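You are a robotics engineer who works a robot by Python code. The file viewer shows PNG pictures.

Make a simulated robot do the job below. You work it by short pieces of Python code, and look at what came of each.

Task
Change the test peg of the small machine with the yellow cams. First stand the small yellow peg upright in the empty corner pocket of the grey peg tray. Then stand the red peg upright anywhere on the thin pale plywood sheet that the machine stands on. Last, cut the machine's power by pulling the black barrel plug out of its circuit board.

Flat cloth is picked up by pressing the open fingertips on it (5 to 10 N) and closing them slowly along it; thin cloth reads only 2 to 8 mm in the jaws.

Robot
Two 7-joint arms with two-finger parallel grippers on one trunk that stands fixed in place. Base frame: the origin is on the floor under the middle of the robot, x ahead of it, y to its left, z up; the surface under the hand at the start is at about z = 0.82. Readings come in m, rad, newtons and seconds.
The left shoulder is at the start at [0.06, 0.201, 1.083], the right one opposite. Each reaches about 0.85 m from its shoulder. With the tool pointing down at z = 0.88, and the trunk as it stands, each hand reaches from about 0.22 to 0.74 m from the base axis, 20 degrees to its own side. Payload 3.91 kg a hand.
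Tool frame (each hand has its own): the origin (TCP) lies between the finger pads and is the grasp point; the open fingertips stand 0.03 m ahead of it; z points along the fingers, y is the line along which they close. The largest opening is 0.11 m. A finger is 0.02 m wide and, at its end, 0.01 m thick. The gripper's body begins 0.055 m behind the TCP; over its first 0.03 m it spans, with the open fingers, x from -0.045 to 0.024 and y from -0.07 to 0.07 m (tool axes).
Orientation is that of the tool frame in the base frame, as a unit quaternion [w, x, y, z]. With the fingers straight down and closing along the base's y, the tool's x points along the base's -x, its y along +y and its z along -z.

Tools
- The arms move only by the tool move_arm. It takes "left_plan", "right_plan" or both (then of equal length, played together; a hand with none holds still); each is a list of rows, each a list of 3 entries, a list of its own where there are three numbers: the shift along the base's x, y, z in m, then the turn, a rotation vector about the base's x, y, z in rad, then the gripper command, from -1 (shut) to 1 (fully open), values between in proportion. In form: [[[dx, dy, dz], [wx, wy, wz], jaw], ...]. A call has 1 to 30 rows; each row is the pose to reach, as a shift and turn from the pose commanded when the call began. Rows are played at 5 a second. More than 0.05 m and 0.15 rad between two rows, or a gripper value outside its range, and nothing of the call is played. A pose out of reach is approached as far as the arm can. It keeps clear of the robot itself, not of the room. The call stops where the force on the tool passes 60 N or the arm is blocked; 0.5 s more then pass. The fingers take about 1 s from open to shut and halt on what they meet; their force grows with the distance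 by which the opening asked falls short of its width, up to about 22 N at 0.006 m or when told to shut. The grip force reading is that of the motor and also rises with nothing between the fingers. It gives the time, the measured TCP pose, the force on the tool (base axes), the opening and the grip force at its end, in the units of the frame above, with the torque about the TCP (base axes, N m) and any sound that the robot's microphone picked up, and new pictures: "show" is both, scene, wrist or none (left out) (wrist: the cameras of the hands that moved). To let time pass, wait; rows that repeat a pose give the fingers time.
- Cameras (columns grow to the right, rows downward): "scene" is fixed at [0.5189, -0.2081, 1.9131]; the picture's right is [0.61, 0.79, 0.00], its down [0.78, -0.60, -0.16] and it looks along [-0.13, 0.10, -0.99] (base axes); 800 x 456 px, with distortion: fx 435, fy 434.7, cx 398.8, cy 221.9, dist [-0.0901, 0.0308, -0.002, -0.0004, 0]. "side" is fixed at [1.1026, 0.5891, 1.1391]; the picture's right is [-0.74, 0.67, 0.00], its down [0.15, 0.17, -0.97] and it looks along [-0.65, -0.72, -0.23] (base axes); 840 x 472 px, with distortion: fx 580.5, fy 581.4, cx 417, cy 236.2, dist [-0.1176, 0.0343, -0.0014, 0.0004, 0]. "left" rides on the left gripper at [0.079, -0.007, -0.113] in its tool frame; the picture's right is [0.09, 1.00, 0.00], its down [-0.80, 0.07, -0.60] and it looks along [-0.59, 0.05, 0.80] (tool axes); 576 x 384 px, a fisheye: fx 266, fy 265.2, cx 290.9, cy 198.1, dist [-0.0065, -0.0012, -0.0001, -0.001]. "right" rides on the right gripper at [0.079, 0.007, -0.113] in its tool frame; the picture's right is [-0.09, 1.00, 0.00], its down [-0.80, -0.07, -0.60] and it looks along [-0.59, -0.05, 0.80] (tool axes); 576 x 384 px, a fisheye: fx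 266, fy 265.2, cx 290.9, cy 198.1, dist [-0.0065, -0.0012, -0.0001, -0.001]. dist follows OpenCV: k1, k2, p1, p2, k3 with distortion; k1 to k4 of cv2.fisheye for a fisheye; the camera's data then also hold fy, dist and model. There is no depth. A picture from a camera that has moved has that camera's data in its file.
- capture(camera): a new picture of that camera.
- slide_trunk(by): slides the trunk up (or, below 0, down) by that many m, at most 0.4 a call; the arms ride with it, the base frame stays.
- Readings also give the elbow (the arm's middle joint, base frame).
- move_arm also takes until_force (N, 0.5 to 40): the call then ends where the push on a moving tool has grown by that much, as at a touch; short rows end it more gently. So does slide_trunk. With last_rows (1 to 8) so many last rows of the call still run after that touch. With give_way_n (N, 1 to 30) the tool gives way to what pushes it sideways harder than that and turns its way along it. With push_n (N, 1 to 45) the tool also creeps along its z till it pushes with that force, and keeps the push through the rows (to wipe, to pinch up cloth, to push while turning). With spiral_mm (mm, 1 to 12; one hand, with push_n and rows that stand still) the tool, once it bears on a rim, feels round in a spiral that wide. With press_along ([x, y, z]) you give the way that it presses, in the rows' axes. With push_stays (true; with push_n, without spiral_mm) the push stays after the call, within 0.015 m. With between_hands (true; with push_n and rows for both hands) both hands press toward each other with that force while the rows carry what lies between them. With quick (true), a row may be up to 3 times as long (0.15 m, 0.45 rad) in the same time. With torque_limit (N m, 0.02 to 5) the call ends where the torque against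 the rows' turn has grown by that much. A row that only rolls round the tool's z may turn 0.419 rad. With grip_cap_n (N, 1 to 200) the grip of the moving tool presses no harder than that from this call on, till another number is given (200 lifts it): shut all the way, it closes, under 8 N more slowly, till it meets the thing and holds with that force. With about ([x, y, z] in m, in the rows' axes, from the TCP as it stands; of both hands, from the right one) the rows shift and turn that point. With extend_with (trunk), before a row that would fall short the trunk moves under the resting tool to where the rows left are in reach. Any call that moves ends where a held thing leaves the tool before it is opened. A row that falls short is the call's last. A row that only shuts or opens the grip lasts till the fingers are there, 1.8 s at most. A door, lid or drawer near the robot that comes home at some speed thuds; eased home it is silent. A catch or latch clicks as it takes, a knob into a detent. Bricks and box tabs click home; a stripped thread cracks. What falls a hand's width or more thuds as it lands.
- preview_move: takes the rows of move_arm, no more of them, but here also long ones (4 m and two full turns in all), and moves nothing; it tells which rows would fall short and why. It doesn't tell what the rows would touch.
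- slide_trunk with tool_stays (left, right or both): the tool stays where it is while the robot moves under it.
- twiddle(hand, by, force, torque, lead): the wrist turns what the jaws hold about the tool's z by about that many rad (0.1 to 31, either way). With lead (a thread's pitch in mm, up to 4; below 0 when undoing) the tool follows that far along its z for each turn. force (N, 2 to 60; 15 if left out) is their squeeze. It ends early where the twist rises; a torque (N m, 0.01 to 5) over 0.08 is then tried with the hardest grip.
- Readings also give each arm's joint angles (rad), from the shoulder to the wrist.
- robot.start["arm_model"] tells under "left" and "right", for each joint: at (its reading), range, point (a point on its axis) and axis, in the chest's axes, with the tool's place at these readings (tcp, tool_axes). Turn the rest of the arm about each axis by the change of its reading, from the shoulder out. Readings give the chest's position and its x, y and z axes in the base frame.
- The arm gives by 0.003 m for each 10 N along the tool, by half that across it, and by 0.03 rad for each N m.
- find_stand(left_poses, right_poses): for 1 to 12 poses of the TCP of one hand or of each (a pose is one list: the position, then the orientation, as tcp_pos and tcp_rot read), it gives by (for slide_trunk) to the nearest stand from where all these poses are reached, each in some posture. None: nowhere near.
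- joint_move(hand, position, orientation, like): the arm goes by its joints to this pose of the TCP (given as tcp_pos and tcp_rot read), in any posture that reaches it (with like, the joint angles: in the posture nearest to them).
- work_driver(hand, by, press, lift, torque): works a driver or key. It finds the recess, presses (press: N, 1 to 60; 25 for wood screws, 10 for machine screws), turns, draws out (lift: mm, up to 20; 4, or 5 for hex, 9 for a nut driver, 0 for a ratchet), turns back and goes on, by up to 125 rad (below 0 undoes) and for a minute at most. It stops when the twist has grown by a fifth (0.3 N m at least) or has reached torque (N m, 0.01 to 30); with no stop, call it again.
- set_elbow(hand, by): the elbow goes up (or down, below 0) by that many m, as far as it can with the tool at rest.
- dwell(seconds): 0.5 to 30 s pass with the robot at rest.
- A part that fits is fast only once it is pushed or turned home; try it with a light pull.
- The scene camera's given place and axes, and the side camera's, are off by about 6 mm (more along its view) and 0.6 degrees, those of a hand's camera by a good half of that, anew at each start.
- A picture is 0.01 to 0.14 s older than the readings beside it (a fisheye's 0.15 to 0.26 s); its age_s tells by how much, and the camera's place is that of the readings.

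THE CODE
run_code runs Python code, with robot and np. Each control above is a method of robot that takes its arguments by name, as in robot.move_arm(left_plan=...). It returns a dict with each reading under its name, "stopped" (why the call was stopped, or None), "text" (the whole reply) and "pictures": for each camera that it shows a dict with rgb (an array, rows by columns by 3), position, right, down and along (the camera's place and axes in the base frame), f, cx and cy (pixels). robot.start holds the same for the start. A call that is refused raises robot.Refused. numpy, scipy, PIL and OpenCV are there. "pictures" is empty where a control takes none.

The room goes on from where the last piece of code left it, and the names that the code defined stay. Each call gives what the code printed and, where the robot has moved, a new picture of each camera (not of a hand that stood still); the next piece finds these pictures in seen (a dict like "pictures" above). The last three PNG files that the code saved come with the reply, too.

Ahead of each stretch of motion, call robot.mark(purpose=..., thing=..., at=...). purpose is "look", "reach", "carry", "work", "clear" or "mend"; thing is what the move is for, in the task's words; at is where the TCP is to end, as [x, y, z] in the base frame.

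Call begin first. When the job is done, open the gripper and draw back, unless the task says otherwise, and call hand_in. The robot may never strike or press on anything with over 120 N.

Request:
begin()

```text
The code runs in /workdir/runs/start0.
time: 0.0
left_tcp_pos: [0.5053, 0.0957, 1.048]
left_tcp_rot: [-0.001, -0.001, 1.0, 0.0]
left_ft_force: [-0.6, -0.2, 0.1]
left_ft_torque: [0.01, -0.01, -0.02]
left_opening: 0.1104
left_finger_force: 0.0
left_joint angles: [-0.398, 0.621, -0.086, 1.456, -0.304, 1.197, 0.456]
left_elbow: [0.244, 0.2212, 1.369]
right_tcp_pos: [0.4887, -0.3453, 1.0899]
right_tcp_rot: [-0.001, 0.0, 1.0, 0.0]
right_ft_force: [-1.0, -0.2, 0.0]
right_ft_torque: [-0.03, -0.01, 0.01]
right_opening: 0.1102
right_finger_force: 0.0
right_joint angles: [-0.302, 0.44, -0.649, 1.403, -0.077, 1.278, -0.267]
right_elbow: [0.1961, -0.2645, 1.3846]
trunk travel left (down, up): [-0.527, 0.063]
chest position: [0.0035, -0.0006, 1.0832]
chest axes: [[1.0, 0.0002, -0.0021], [-0.0002, 1.0, 0.0005], [0.0021, -0.0005, 1.0]]
at 0 s; pictures: scene, right, left, side
```

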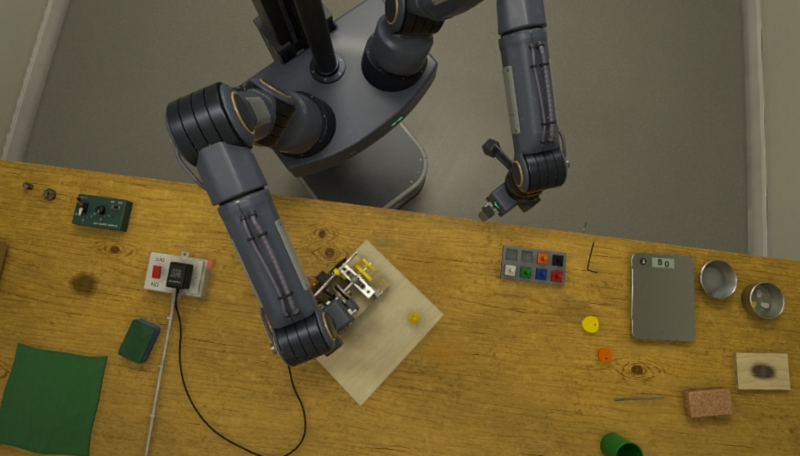

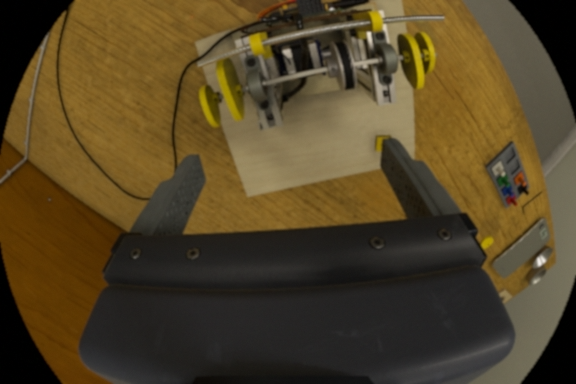

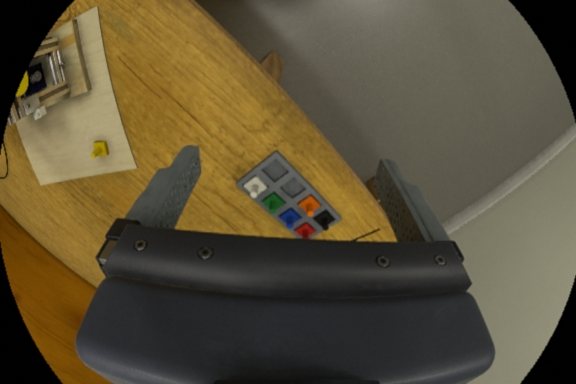

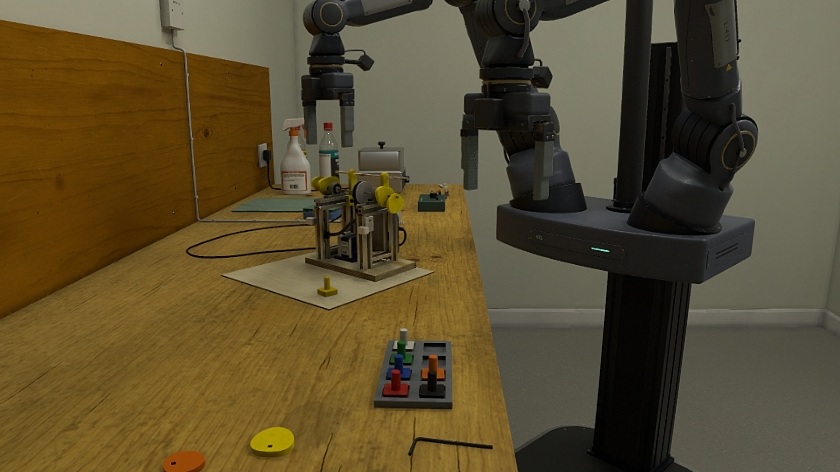

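```python
from PIL import Image
import cv2
P=robot.start['pictures']
print(P.keys())
for k,v in P.items():
    print(k,{a:b for a,b in v.items() if a!='rgb'})
print(robot.start['arm_model'])
def crop(p,box,s,name):
    im=Image.fromarray(p['rgb']).crop(box)
    im=im.resize((int(im.width*s),int(im.height*s)),Image.BICUBIC); im.save(name)
crop(P['scene'],(270,210,600,420),4,'a.png')
crop(P['side'],(200,140,480,420),4,'b.png')
crop(P['right'],(160,0,480,220),4,'c.png')
```

```text
dict_keys(['scene', 'right', 'left', 'side'])
scene {'position': array([ 0.5189, -0.2081,  1.9131]), 'right': array([0.6078, 0.7941, 0.    ]), 'down': array([ 0.7839, -0.6   , -0.1599]), 'along': array([-0.127 ,  0.0972, -0.9871]), 'f': 435.0, 'cx': 398.8, 'cy': 221.9, 'fy': 434.7, 'dist': array([-0.0901,  0.0308, -0.002 , -0.0004,  0.    ]), 'model': 'radial', 'age_s': 0.037}
right {'position': array([ 0.4105, -0.3381,  1.2039]), 'right': array([8.650e-02, 9.963e-01, 7.000e-04]), 'down': array([ 0.802 , -0.07  ,  0.5932]), 'along': array([ 0.591 , -0.0508, -0.8051]), 'f': 266.0, 'cx': 290.9, 'cy': 198.1, 'fy': 265.2, 'dist': array([-0.0065, -0.0012, -0.0001, -0.001 ]), 'model': 'fisheye', 'age_s': 0.176}
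left {'position': array([0.4271, 0.089 , 1.1605]), 'right': array([-0.0878,  0.9962,  0.0014]), 'down': array([0.8013, 0.0698, 0.5941]), 'along': array([ 0.5917,  0.0533, -0.8044]), 'f': 266.0, 'cx': 290.9, 'cy': 198.1, 'fy': 265.2, 'dist': array([-0.0065, -0.0012, -0.0001, -0.001 ]), 'model': 'fisheye', 'age_s': 0.18}
side {'position': array([1.1026, 0.5891, 1.1391]), 'right': array([-0.741 ,  0.6715,  0.    ]), 'down': array([ 0.152 ,  0.1677, -0.9741]), 'along': array([-0.6541, -0.7218, -0.2263]), 'f': 580.5, 'cx': 417.0, 'cy': 236.2, 'fy': 581.4, 'dist': array([-0.1176,  0.0343, -0.0014,  0.0004,  0.    ]), 'model': 'radial', 'age_s': 0.042}
{'left': {'at': [-0.39759, 0.62204, -0.08552, 1.45473, -0.30299, 1.19677, 0.45536], 'range': [[-2.25147, 2.25147], [-1.46608, 2.05949], [-2.56563, 2.56563], [0.03491, 2.6529], [-2.86234, 2.86234], [-2.00713, 2.00713], [-3.00197, 3.00197]], 'point': [[0.058, 0.1467, -0.1509], [0.0577, 0.2019, 0.0003], [0.112, 0.2087, 0.0856], [0.2387, 0.2246, 0.2848], [0.3223, 0.1837, 0.2486], [0.4999, 0.0969, 0.1717], [0.5002, 0.0969, 0.1017]], 'axis': [[-0.002, 0.3433, 0.9392], [0.3879, 0.8659, -0.3157], [-0.5354, -0.0671, -0.8419], [0.3225, 0.9051, -0.2772], [-0.8373, 0.4093, 0.3624], [0.4395, 0.8982, 0.001], [-0.0032, 0.0005, 1.0]], 'slides': [False, False, False, False, False, False, False], 'tcp': [0.5006, 0.0968, -0.0333], 'tool_axes': [[-1.0, -0.0003, -0.0032], [-0.0003, 1.0, -0.0005], [0.0032, -0.0005, -1.0]]}, 'right': {'at': [-0.30247, 0.43982, -0.64944, 1.4029, -0.07732, 1.27845, -0.26791], 'range': [[-2.25147, 2.25147], [-1.46608, 2.05949], [-2.56563, 2.56563], [0.03491, 2.6529], [-2.86234, 2.86234], [-2.00713, 2.00713], [-3.00197, 3.00197]], 'point': [[0.058, -0.1458, -0.1508], [0.0577, -0.2009, 0.0004], [0.0987, -0.2202, 0.0911], [0.1945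, -0.2653, 0.3028], [0.2868, -0.2906, 0.2743], [0.4829, -0.3444, 0.2138], [0.4831, -0.3444, 0.1438]], 'axis': [[0.002, 0.3425, -0.9395], [-0.2986, 0.8969, 0.3263], [0.4046, -0.1907, 0.8944], [0.2849, 0.9556, 0.0748], [0.9244, -0.2533, -0.2852], [0.2645, 0.9644, 0.0008], [0.0033, -0.0001, -1.0]], 'slides': [False, False, False, False, False, False, False], 'tcp': [0.4836, -0.3444, 0.0088], 'tool_axes': [[-1.0, -0.0002, -0.0033], [-0.0002, 1.0, -0.0001], [0.0033, -0.0001, -1.0]]}}
at 0 s; pictures: a.png, b.png, c.png
```

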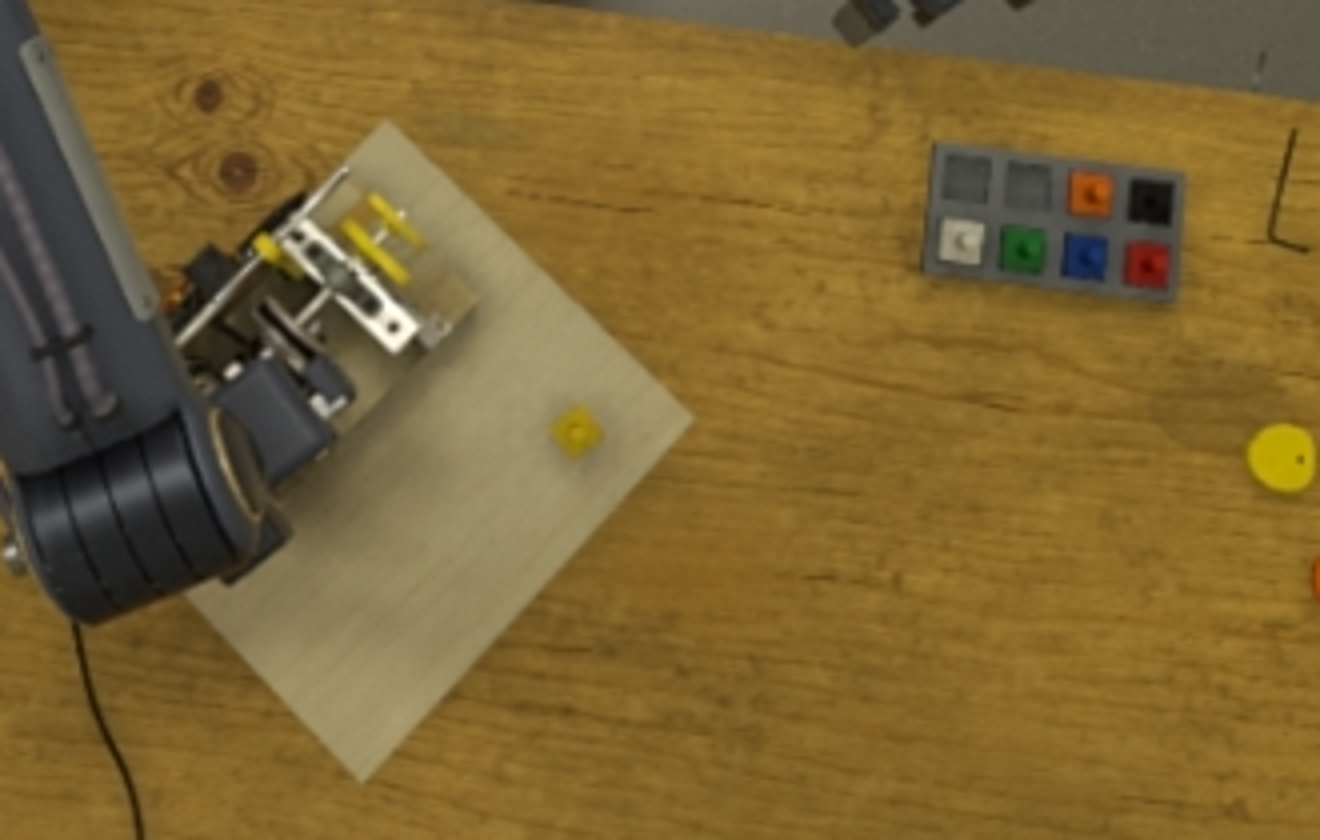

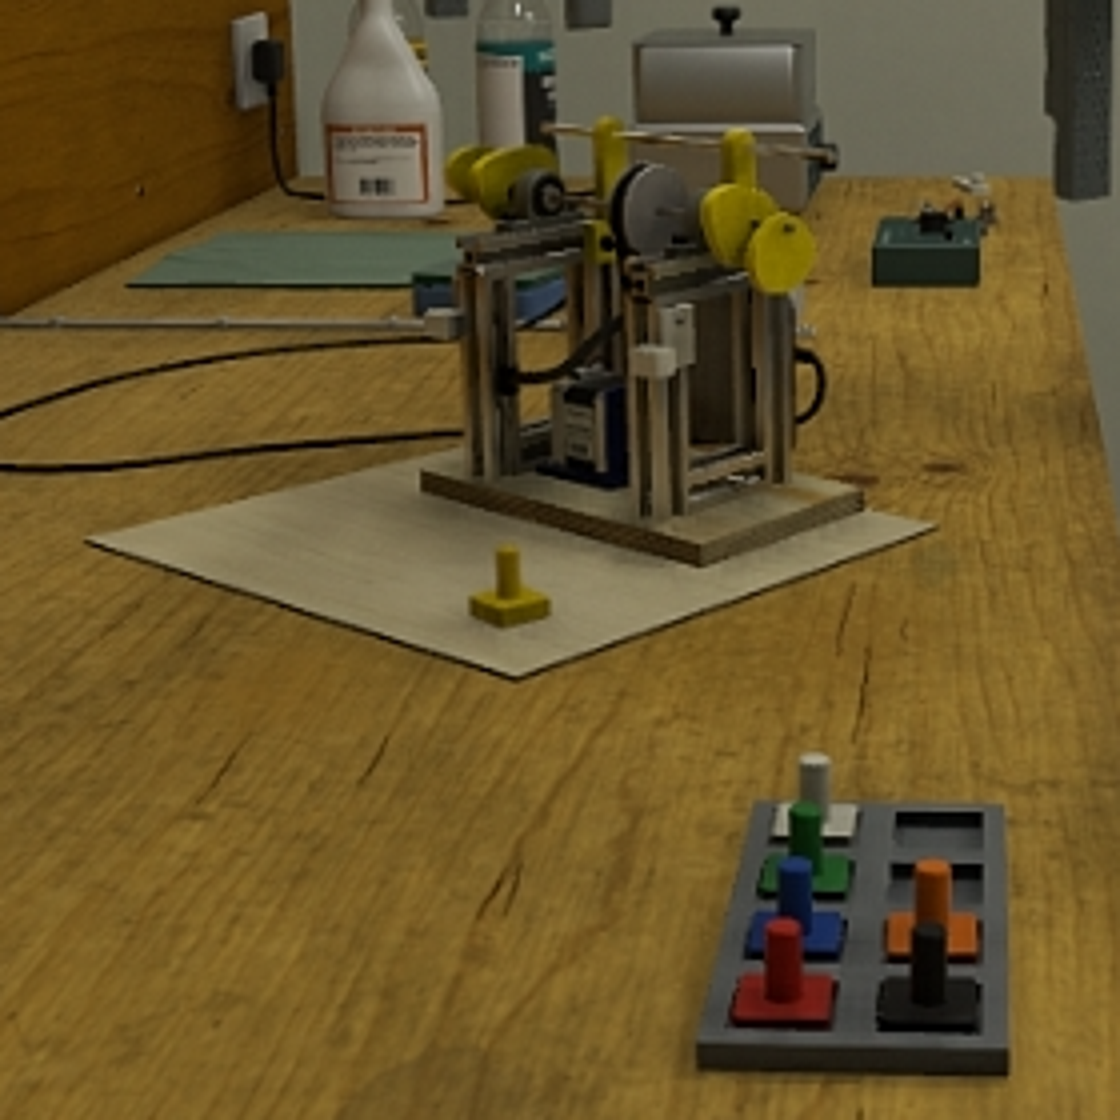

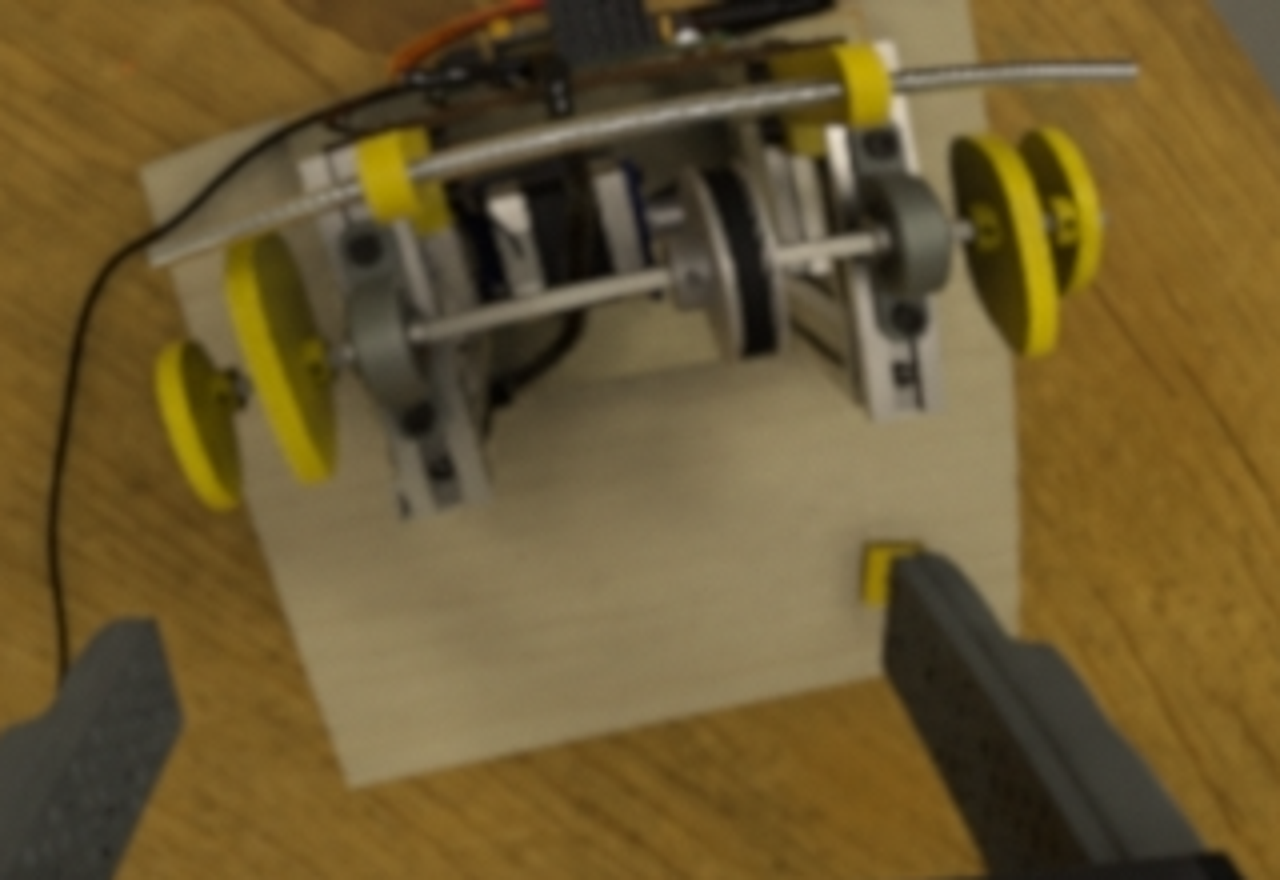

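```python
from scipy.spatial.transform import Rotation as Rot
def KM(p): return np.array([[p['f'],0,p['cx']],[0,p['fy'],p['cy']],[0,0,1.]])
def RM(p): return np.array([p['right'],p['down'],p['along']],float)
def ray(p,uv):
    pt=np.array([[uv]],float)
    if p['model']=='fisheye': n=cv2.fisheye.undistortPoints(pt,KM(p),np.array(p['dist'],float))[0,0]
    else: n=cv2.undistortPointsIter(pt,KM(p),np.array(p['dist'],float),None,None,(cv2.TERM_CRITERIA_COUNT|cv2.TERM_CRITERIA_EPS,100,1e-10))[0,0]
    d=RM(p).T@np.array([n[0],n[1],1.]); return d/np.linalg.norm(d)
def onz(p,uv,z):
    d=ray(p,uv); o=np.array(p['position']); return o+d*(z-o[2])/d[2]
def proj(p,X):
    X=np.atleast_2d(np.array(X,float)); c=(X-p['position'])@RM(p).T
    if p['model']=='fisheye':
        r=np.hypot(c[:,0],c[:,1]); th=np.arctan2(r,c[:,2]); k=p['dist']
        td=th*(1+k[0]*th**2+k[1]*th**4+k[2]*th**6+k[3]*th**8)
        return np.stack([p['f']*td*c[:,0]/r+p['cx'],p['fy']*td*c[:,1]/r+p['cy']],1)
    return cv2.projectPoints(c,np.zeros(3),np.zeros(3),KM(p),np.array(p['dist'],float))[0][:,0]
def tri(obs):
    A=np.zeros((3,3));b=np.zeros(3);L=[]
    for p,uv in obs:
        d=ray(p,uv);M=np.eye(3)-np.outer(d,d);A+=M;b+=M@p['position'];L.append((M,p['position']))
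    X=np.linalg.solve(A,b); return X,[round(float(np.linalg.norm(M@(X-o))),4) for M,o in L]
def avg(cam,n=6):
    ps=[robot.capture(camera=cam)['pictures'][cam] for i in range(n)]
    p=dict(ps[-1]); p['rgb']=np.mean([q['rgb'].astype(float) for q in ps],0).round().astype(np.uint8); return p
from PIL import ImageDraw
def zoom(p,box,s,name,gamma=1.0,step=10,pts=None):
    a=p['rgb'].astype(float)/255; a=(a**gamma*255).astype(np.uint8)
    im=Image.fromarray(a).crop(box); im=im.resize((int(im.width*s),int(im.height*s)),Image.BICUBIC)
    d=ImageDraw.Draw(im)
    for x in range(-(-box[0]//step)*step,box[2],step):
        X=(x-box[0]+.5)*s; d.line([X,0,X,8],fill='cyan'); d.text((X+2,8),str(x),fill='cyan')
    for y in range(-(-box[1]//step)*step,box[3],step):
        Y=(y-box[1]+.5)*s; d.line([0,Y,8,Y],fill='cyan'); d.text((10,Y-4),str(y),fill='cyan')
    if pts is not None:
        for u,v in pts:
            X=(u-box[0]+.5)*s;Y=(v-box[1]+.5)*s; d.ellipse([X-2,Y-2,X+2,Y+2],fill='magenta')
    im.save(name)
np.set_printoptions(precision=4,suppress=True)
S0={k:avg(k) for k in ['scene','side','left','right']}
zoom(S0['scene'],(490,235,580,295),14,'a.png')
zoom(S0['side'],(360,320,470,420),11,'b.png',0.8)
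zoom(S0['left'],(225,140,355,245),10,'c.png',0.8)
```

```text
at 0 s; pictures: a.png, b.png, c.png
```

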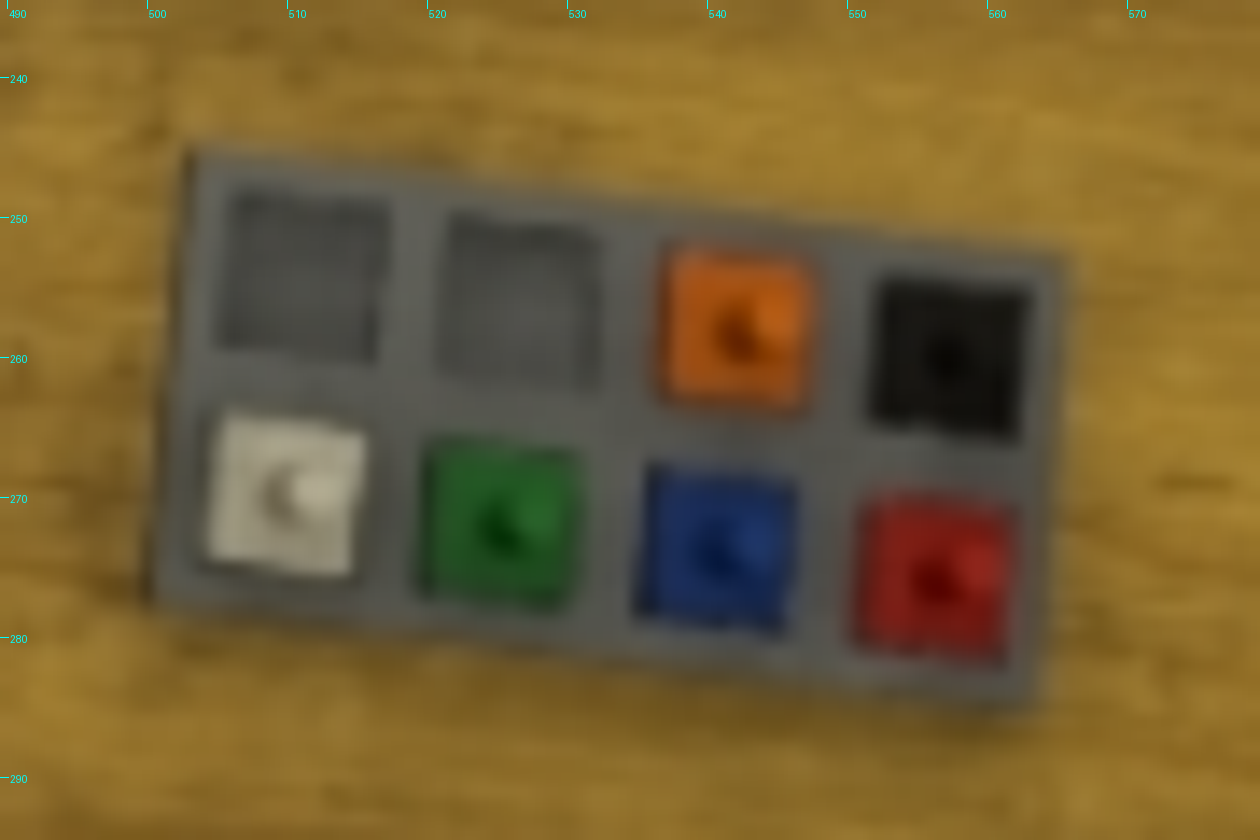

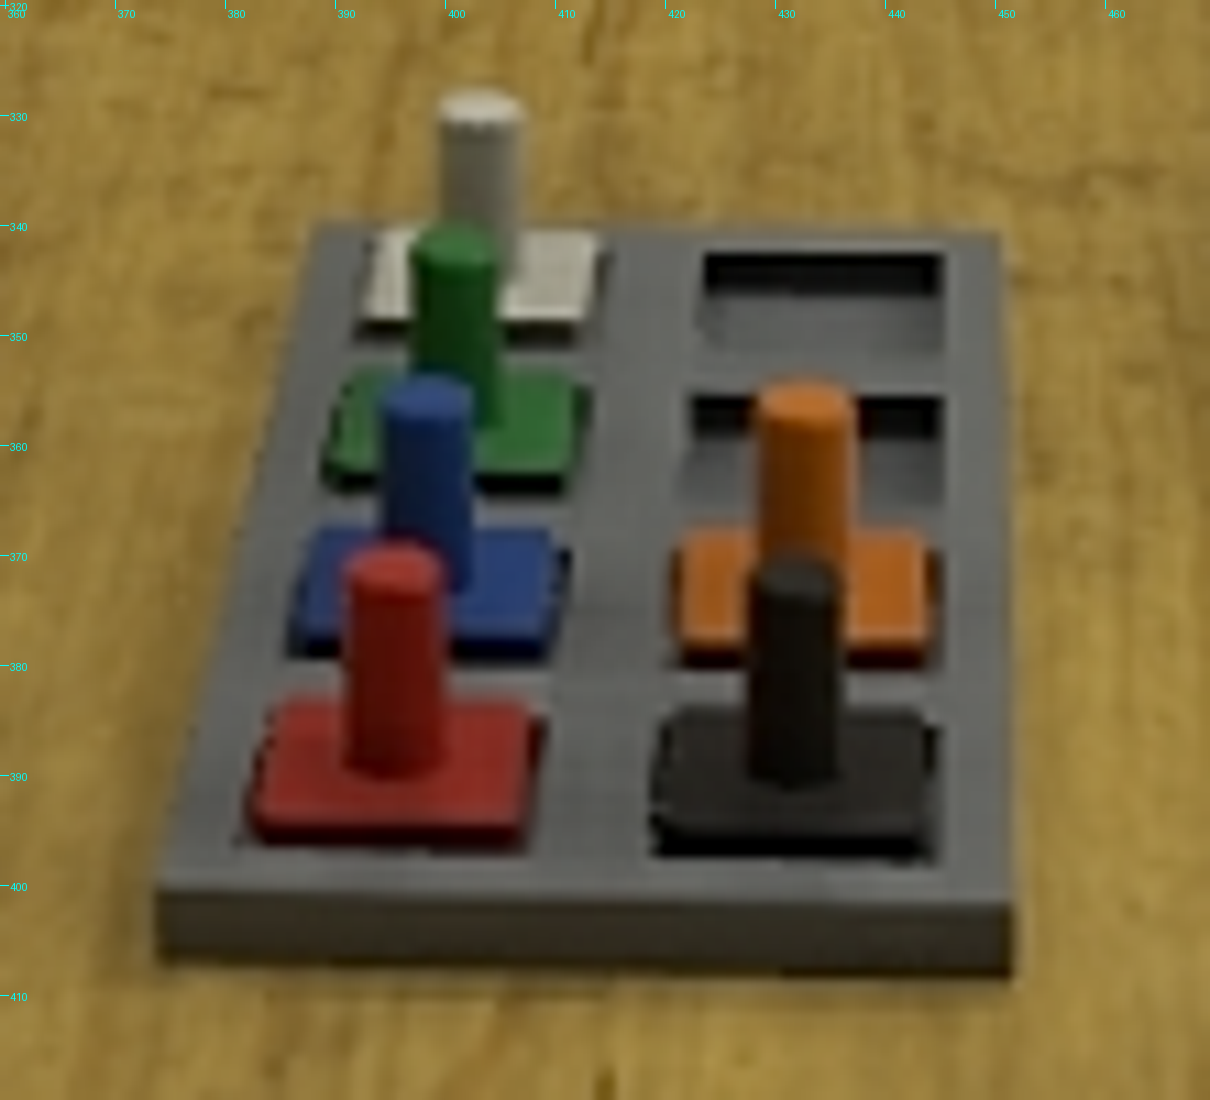

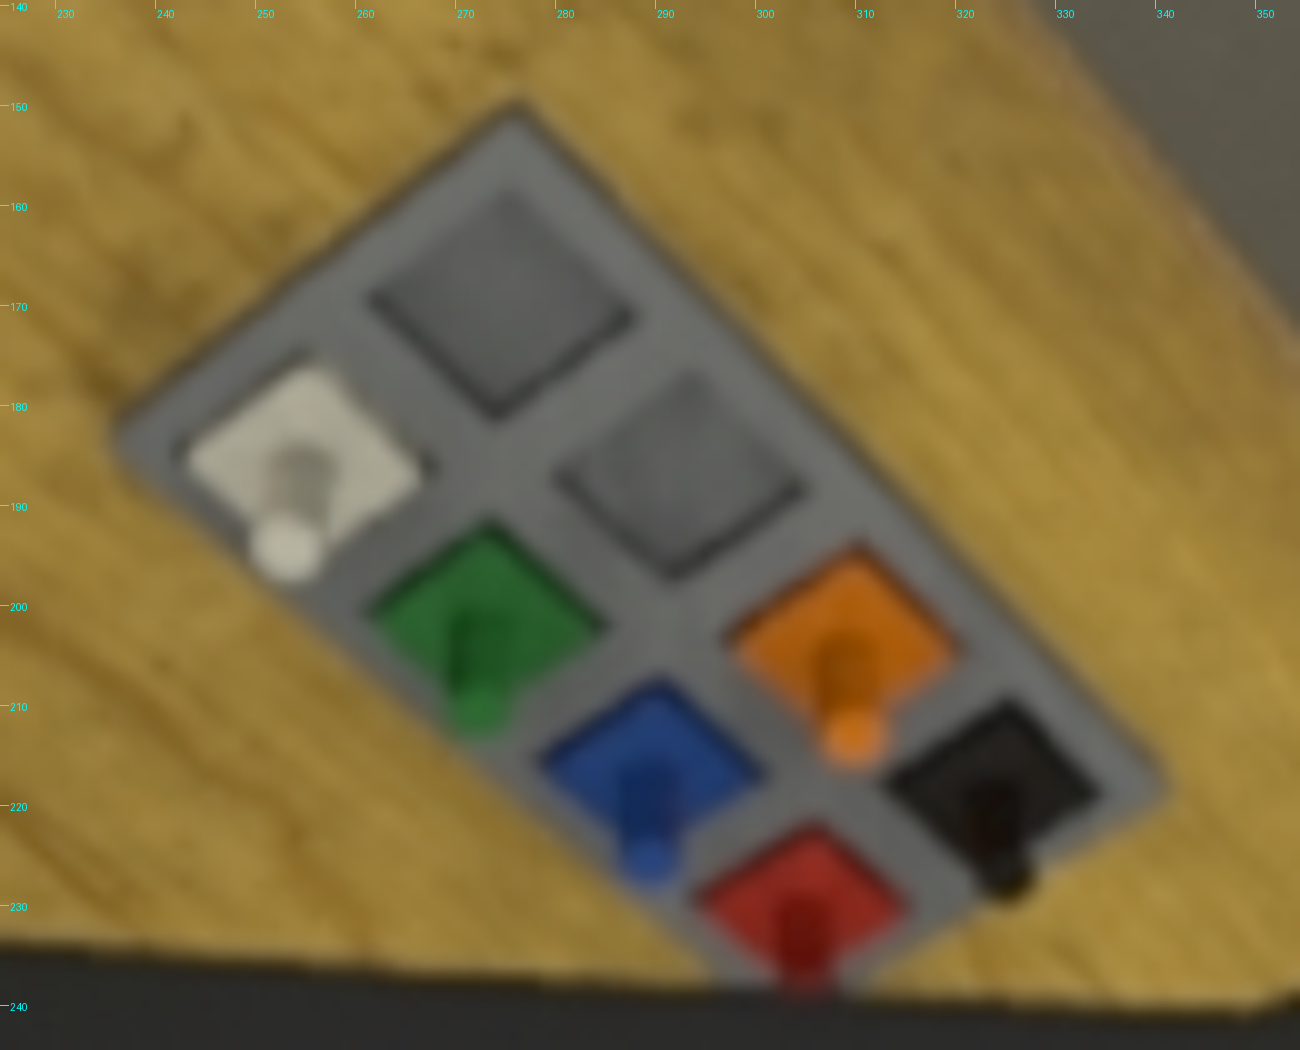

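```python
zoom(S0['scene'],(395,295,455,335),20,'a.png')
zoom(S0['side'],(305,268,355,315),22,'b.png',0.8)
zoom(S0['left'],(80,130,145,180),20,'c.png',0.8)
```

```text
at 0 s; pictures: a.png, b.png, c.png
```

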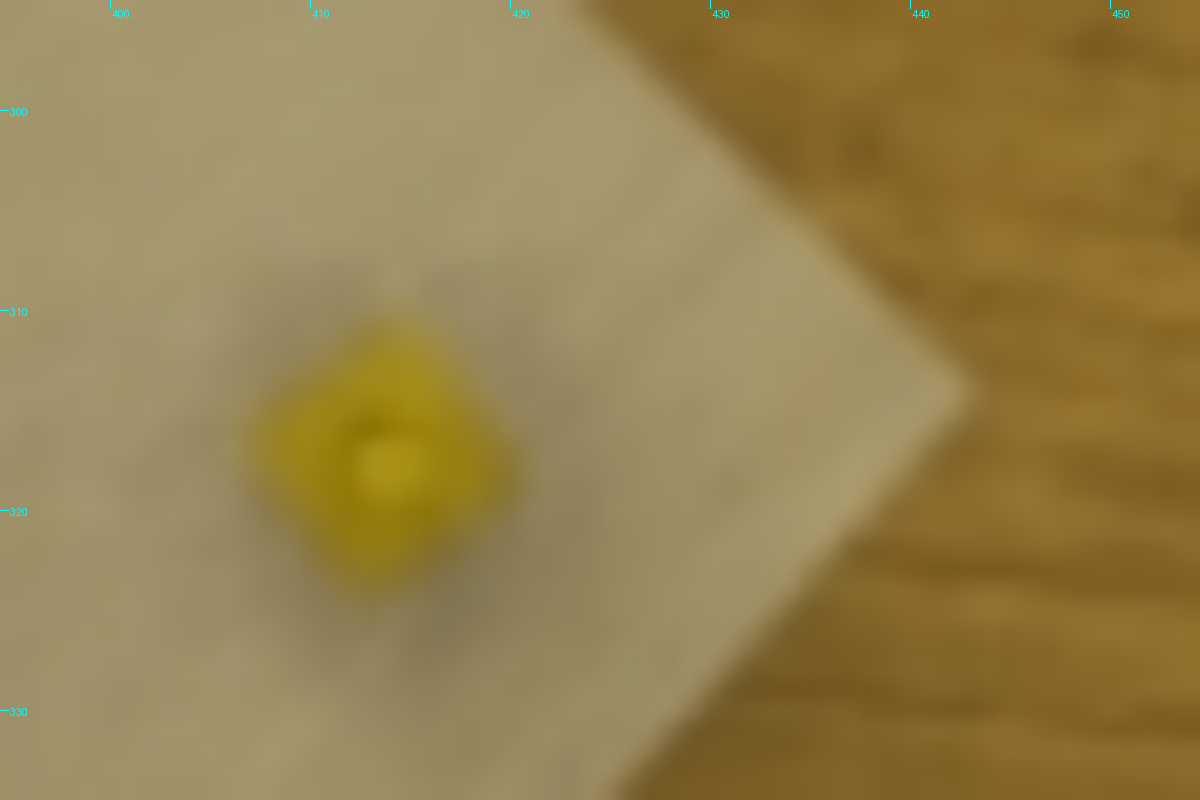

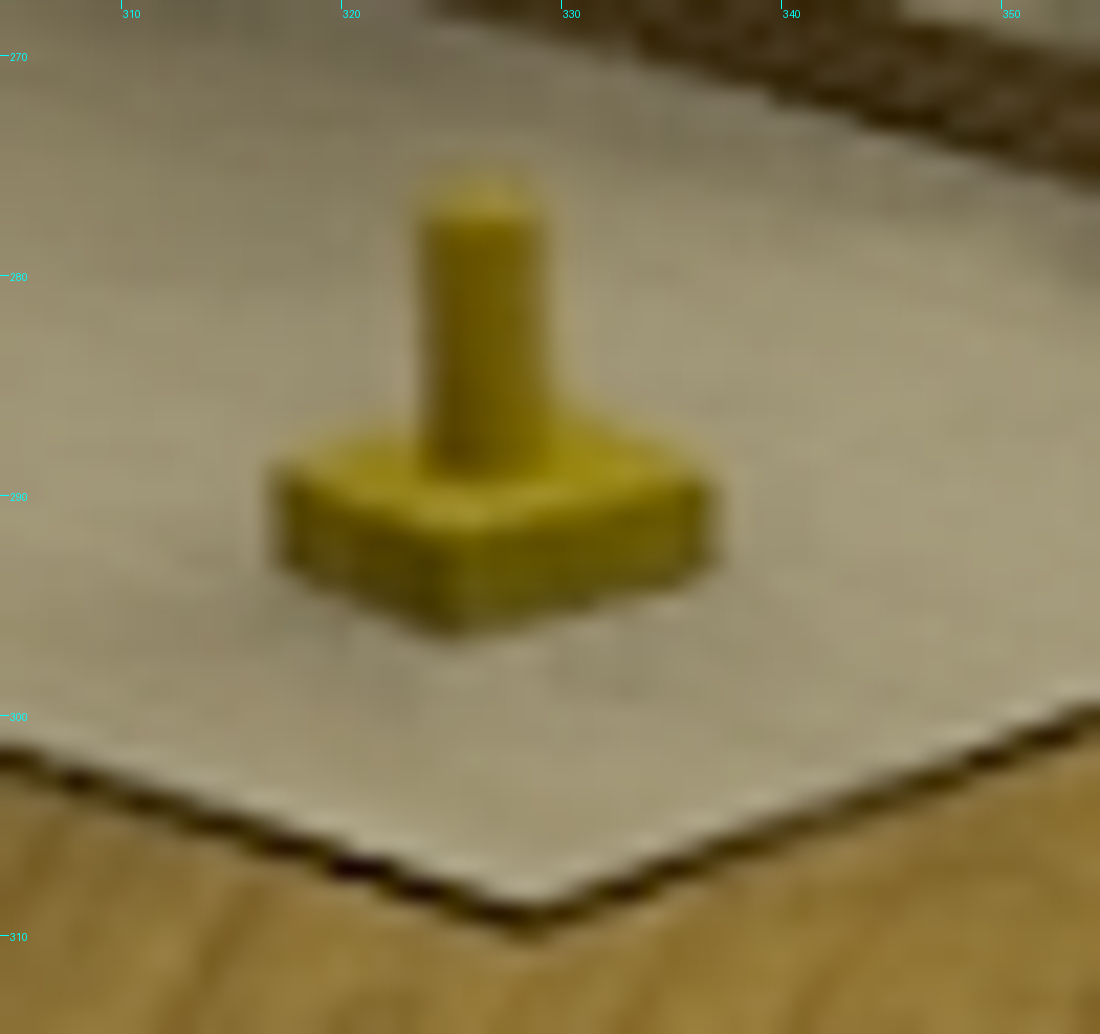

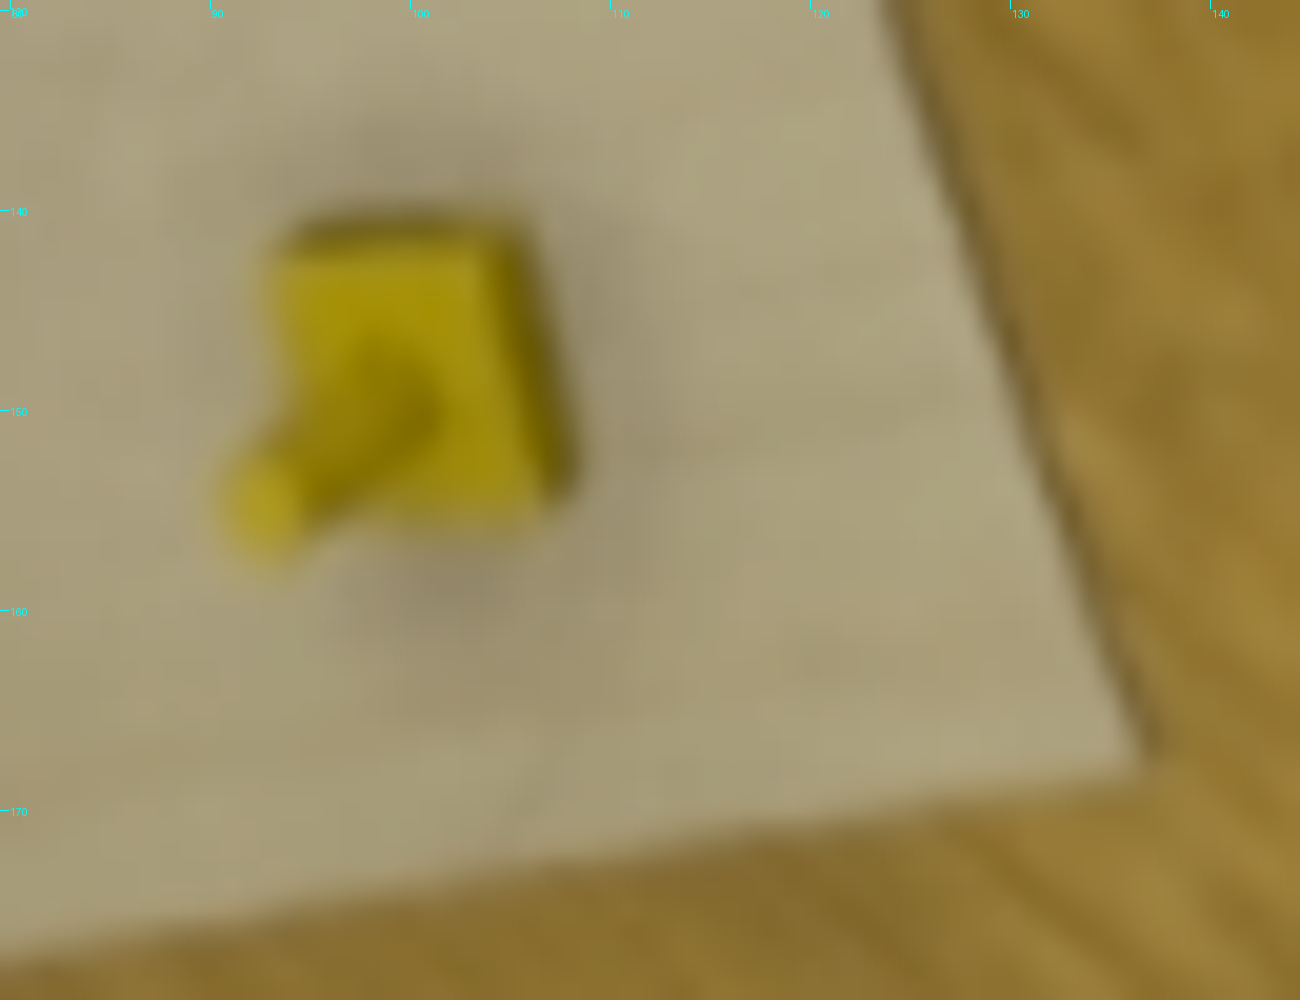

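```python
sc,sd,lf,rt=S0['scene'],S0['side'],S0['left'],S0['right']
obs={
'ytop':[(sc,(414,317.8)),(sd,(326.4,276.4)),(lf,(92.9,154.9))],
'sheetc':[(sc,(443.6,314)),(sd,(328.6,308.6)),(lf,(136.6,168.6))],
'wtop':[(sc,(512.3,269.4)),(sd,(403.2,329.2)),(lf,(253.2,194.3))],
'otop':[(sc,(545,257.2)),(sd,(432.8,355.9)),(lf,(309.7,213.3))],
'rtop':[(sc,(559.2,274.9)),(sd,(395.4,370.6))],
'btop':[(sc,(543.5,273.2)),(sd,(398.4,355.6)),(lf,(289.3,225.5))],
'tr0':[(sc,(503.2,244.8)),(sd,(450.5,340.6)),(lf,(276,150.8))],
'tr1':[(sc,(500.4,278)),(sd,(388.2,339.6)),(lf,(235.3,183.6))],
'tr2':[(sc,(566,252.3)),(sd,(451.6,401.6)),(lf,(341.8,218.8))],
'tr3':[(sc,(563.2,285)),(sd,(373.6,400.4))],
'pk':[(sc,(511.2,254.2)),(sd,(434,347.2)),(lf,(274.7,170.2))],
}
for k,o in obs.items():
    X,r=tri(o); print(k,X,r,[onz(p,uv,X[2])[:2] for p,uv in o])
for uv in [(414.8,309.8),(406.3,316),(412.9,324.8),(421,318.4)]: print(onz(sc,uv,0.83))
for uv in [(92.8,142.5),(103.7,141.6),(106.6,155.6)]: print(onz(lf,uv,0.83))
zoom(rt,(200,0,400,70),7,'a.png',0.6)
zoom(lf,(0,0,150,190),6,'b.png',0.7)
zoom(sc,(280,230,400,340),10,'c.png',0.7)
```

```text
ytop [ 0.591 -0.211  0.852] [0.0055, 0.005, 0.0059] [array([ 0.5898, -0.2164]), array([ 0.5875, -0.2071]), array([ 0.5965, -0.2089])]
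sheetc [ 0.6306 -0.1474  0.8227] [0.0058, 0.0054, 0.0064] [array([ 0.629 , -0.1531]), array([ 0.6287, -0.1409]), array([ 0.6374, -0.1464])]
wtop [0.6459 0.0519 0.8524] [0.0067, 0.0044, 0.0057] [array([0.6448, 0.0451]), array([0.6442, 0.0566]), array([0.6516, 0.055 ])]
otop [0.6731 0.1362 0.8526] [0.0072, 0.0045, 0.0061] [array([0.6718, 0.1288]), array([0.6723, 0.1415]), array([0.6796, 0.1401])]
rtop [0.7254 0.1323 0.8478] [0.0032, 0.0032] [array([0.7279, 0.1303]), array([0.7228, 0.1341])]
btop [0.701  0.1078 0.8519] [0.007, 0.0041, 0.0061] [array([0.6997, 0.1006]), array([0.7004, 0.113 ]), array([0.7076, 0.1117])]
tr0 [0.5869 0.0797 0.8276] [0.0074, 0.0048, 0.0059] [array([0.5858, 0.0722]), array([0.5838, 0.0835]), array([0.5922, 0.0832])]
tr1 [0.6466 0.021  0.8277] [0.0072, 0.0047, 0.0059] [array([0.646 , 0.0137]), array([0.6437, 0.025 ]), array([0.6519, 0.0246])]
tr2 [0.7007 0.1952 0.8279] [0.0073, 0.0042, 0.0062] [array([0.6991, 0.1876]), array([0.7002, 0.2002]), array([0.7074, 0.1998])]
tr3 [0.7564 0.132  0.822 ] [0.0029, 0.0029] [array([0.7587, 0.1302]), array([0.754 , 0.1337])]
pk [0.6178 0.0802 0.8279] [0.0069, 0.0048, 0.0058] [array([0.6166, 0.0731]), array([0.6156, 0.0847]), array([0.6236, 0.0832])]
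[ 0.5771 -0.2032  0.83  ]
[ 0.5763 -0.2289  0.83  ]
[ 0.603  -0.2291  0.83  ]
[ 0.6029 -0.2039  0.83  ]
[ 0.5852 -0.2225  0.83  ]
[ 0.584 -0.197  0.83 ]
[ 0.6098 -0.1983  0.83  ]
at 0 s; pictures: a.png, b.png, c.png
```

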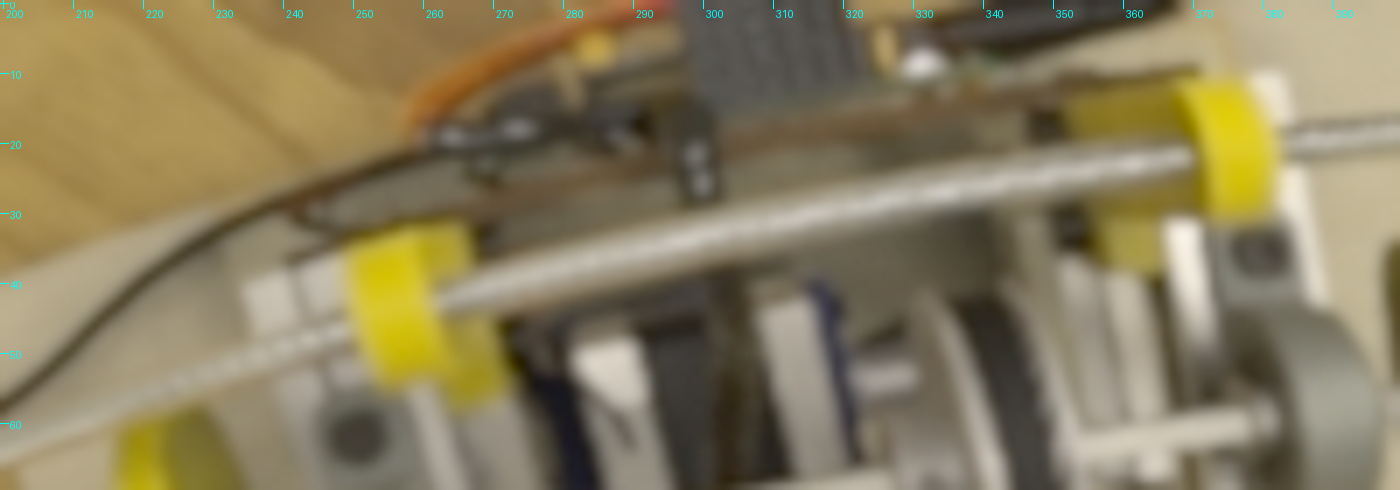

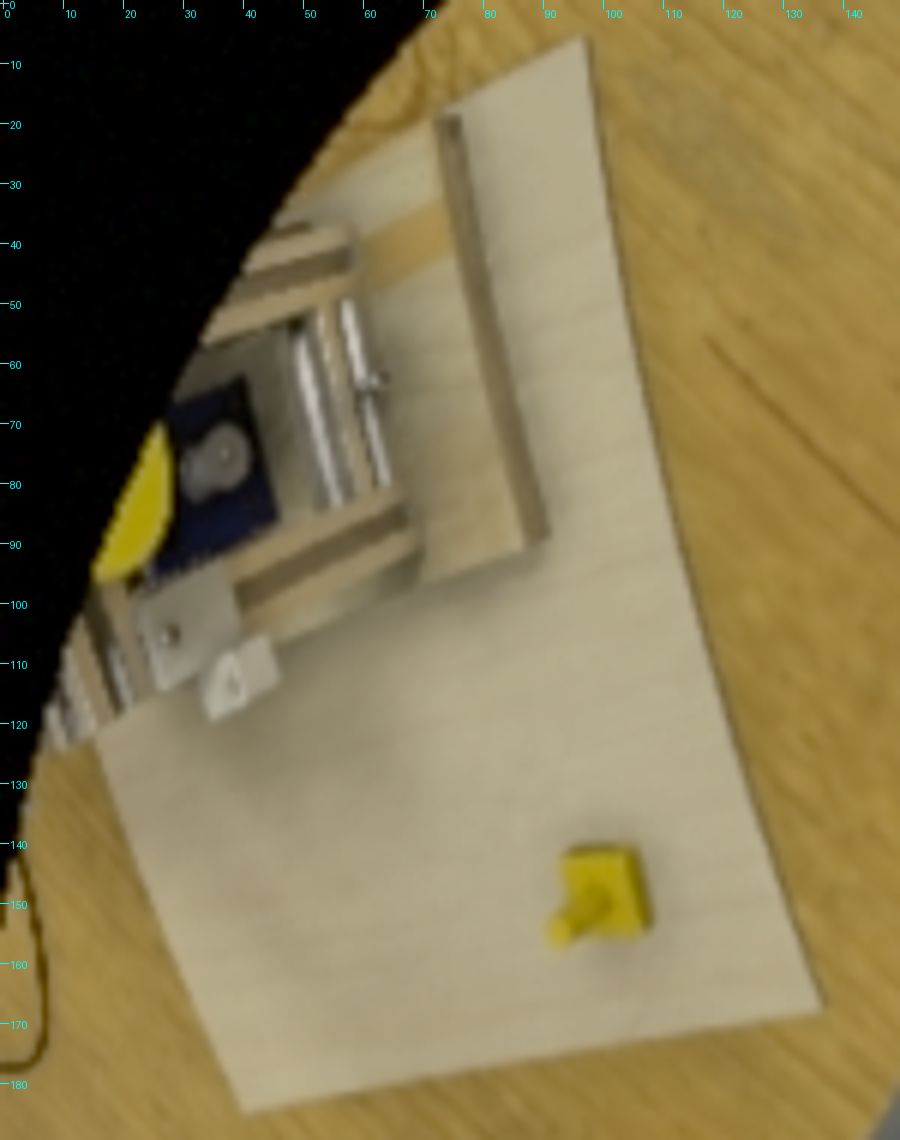

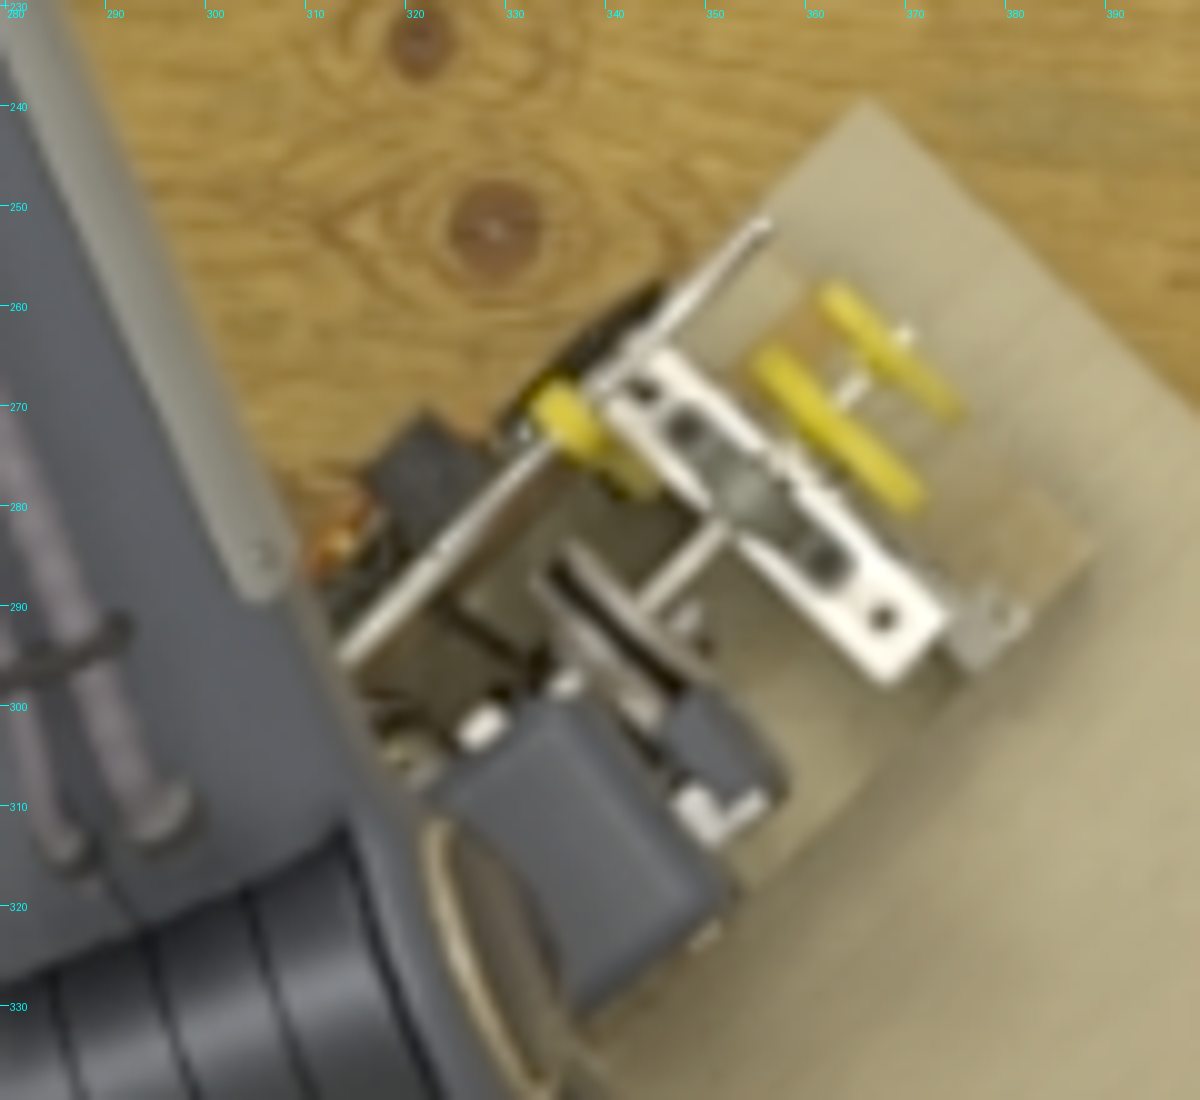

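```python
zoom(sd,(295,160,440,290),9,'a.png',0.7)
zoom(rt,(180,0,460,210),5,'b.png',0.8)
for k,o in {'rodL':[(sc,(356.5,251.5)),(rt,(444,17.5)),(sd,(408,178))],
 'shaftL':[(sc,(370.3,262.5)),(rt,(436,54)),(sd,(397,197))],
 'beamLfront':[(sc,(371,294.5)),(rt,(386,103)),(sd,(359,205))],
 'sheet_far':[(sc,(360.5,405.5)),(rt,(247,196.5)),(sd,(221,275)),(lf,(40,185))],
 'sheet_near':[(sc,(366,239.3)),(sd,(434.5,271)),(lf,(97,5))],
 }.items(): print(k,tri(o))
def toolR(yaw,lean=0.,roll=0.):
    # fingers down, yaw about z; lean>0: fingers point outwards (along heading)
    R0=Rot.from_matrix(np.array([[-1,0,0],[0,1,0],[0,0,-1.]]))
    return Rot.from_euler('z',yaw,degrees=True)*Rot.from_euler('y',-lean,degrees=True)*Rot.from_euler('x',roll,degrees=True)*R0
def q2R(q): return Rot.from_quat([q[1],q[2],q[3],q[0]])
def R2q(R): x,y,z,w=R.as_quat(); return [w,x,y,z]
print(robot.start.keys())
st=robot.start
def prev(hand,poses):
    p0=np.array(st[hand+'_tcp_pos']);R0=q2R(st[hand+'_tcp_rot'])
    rows=[[list(map(float,np.array(p)-p0)),list(map(float,(R*R0.inv()).as_rotvec())),0.] for p,R in poses]
    print(robot.preview_move(**{hand+'_plan':rows})['text'])
prev('right',[([.593,-.21,1.05],toolR(-45)),([.593,-.21,.862],toolR(-45)),([.593,-.21,.92],toolR(-45)),([.62,.083,.92],toolR(0)),([.62,.083,.86],toolR(0))])
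prev('left',[([.73,.135,.92],toolR(0,15)),([.73,.135,.86],toolR(0,15)),([.73,.135,.92],toolR(0,15)),([.59,-.2,.92],toolR(-40,15)),([.59,-.2,.86],toolR(-40,15))])
```

```text
rodL (array([ 0.3951, -0.2216,  1.002 ]), [0.0063, 0.0039, 0.0038])
shaftL (array([ 0.4292, -0.2123,  0.9716]), [0.0065, 0.0049, 0.0035])
beamLfront (array([ 0.4841, -0.2543,  0.9569]), [0.0055, 0.0035, 0.0028])
sheet_far (array([ 0.6804, -0.4422,  0.8228]), [0.0055, 0.0021, 0.0062, 0.0058])
sheet_near (array([ 0.3623, -0.1884,  0.8197]), [0.0052, 0.0073, 0.0047])
dict_keys(['stopped', 'text', 'time', 'left_tcp_pos', 'left_tcp_rot', 'left_ft_force', 'left_ft_torque', 'left_opening', 'left_finger_force', 'left_joint angles', 'left_elbow', 'right_tcp_pos', 'right_tcp_rot', 'right_ft_force', 'right_ft_torque', 'right_opening', 'right_finger_force', 'right_joint angles', 'right_elbow', 'trunk travel left (down, up)', 'chest position', 'chest axes', 'pictures', 'arm_model'])
right hand would fall short: row 4, 5 (row 4: the arm would meet the other arm; short by 0.013 m and 0.035 rad; the last pose is in reach with the trunk moved by -0.15 m; with extend_with the robot looks for a place from which the rows are in reach)
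every row is in reach
at 0 s; pictures: scene, side, a.png, b.png
```

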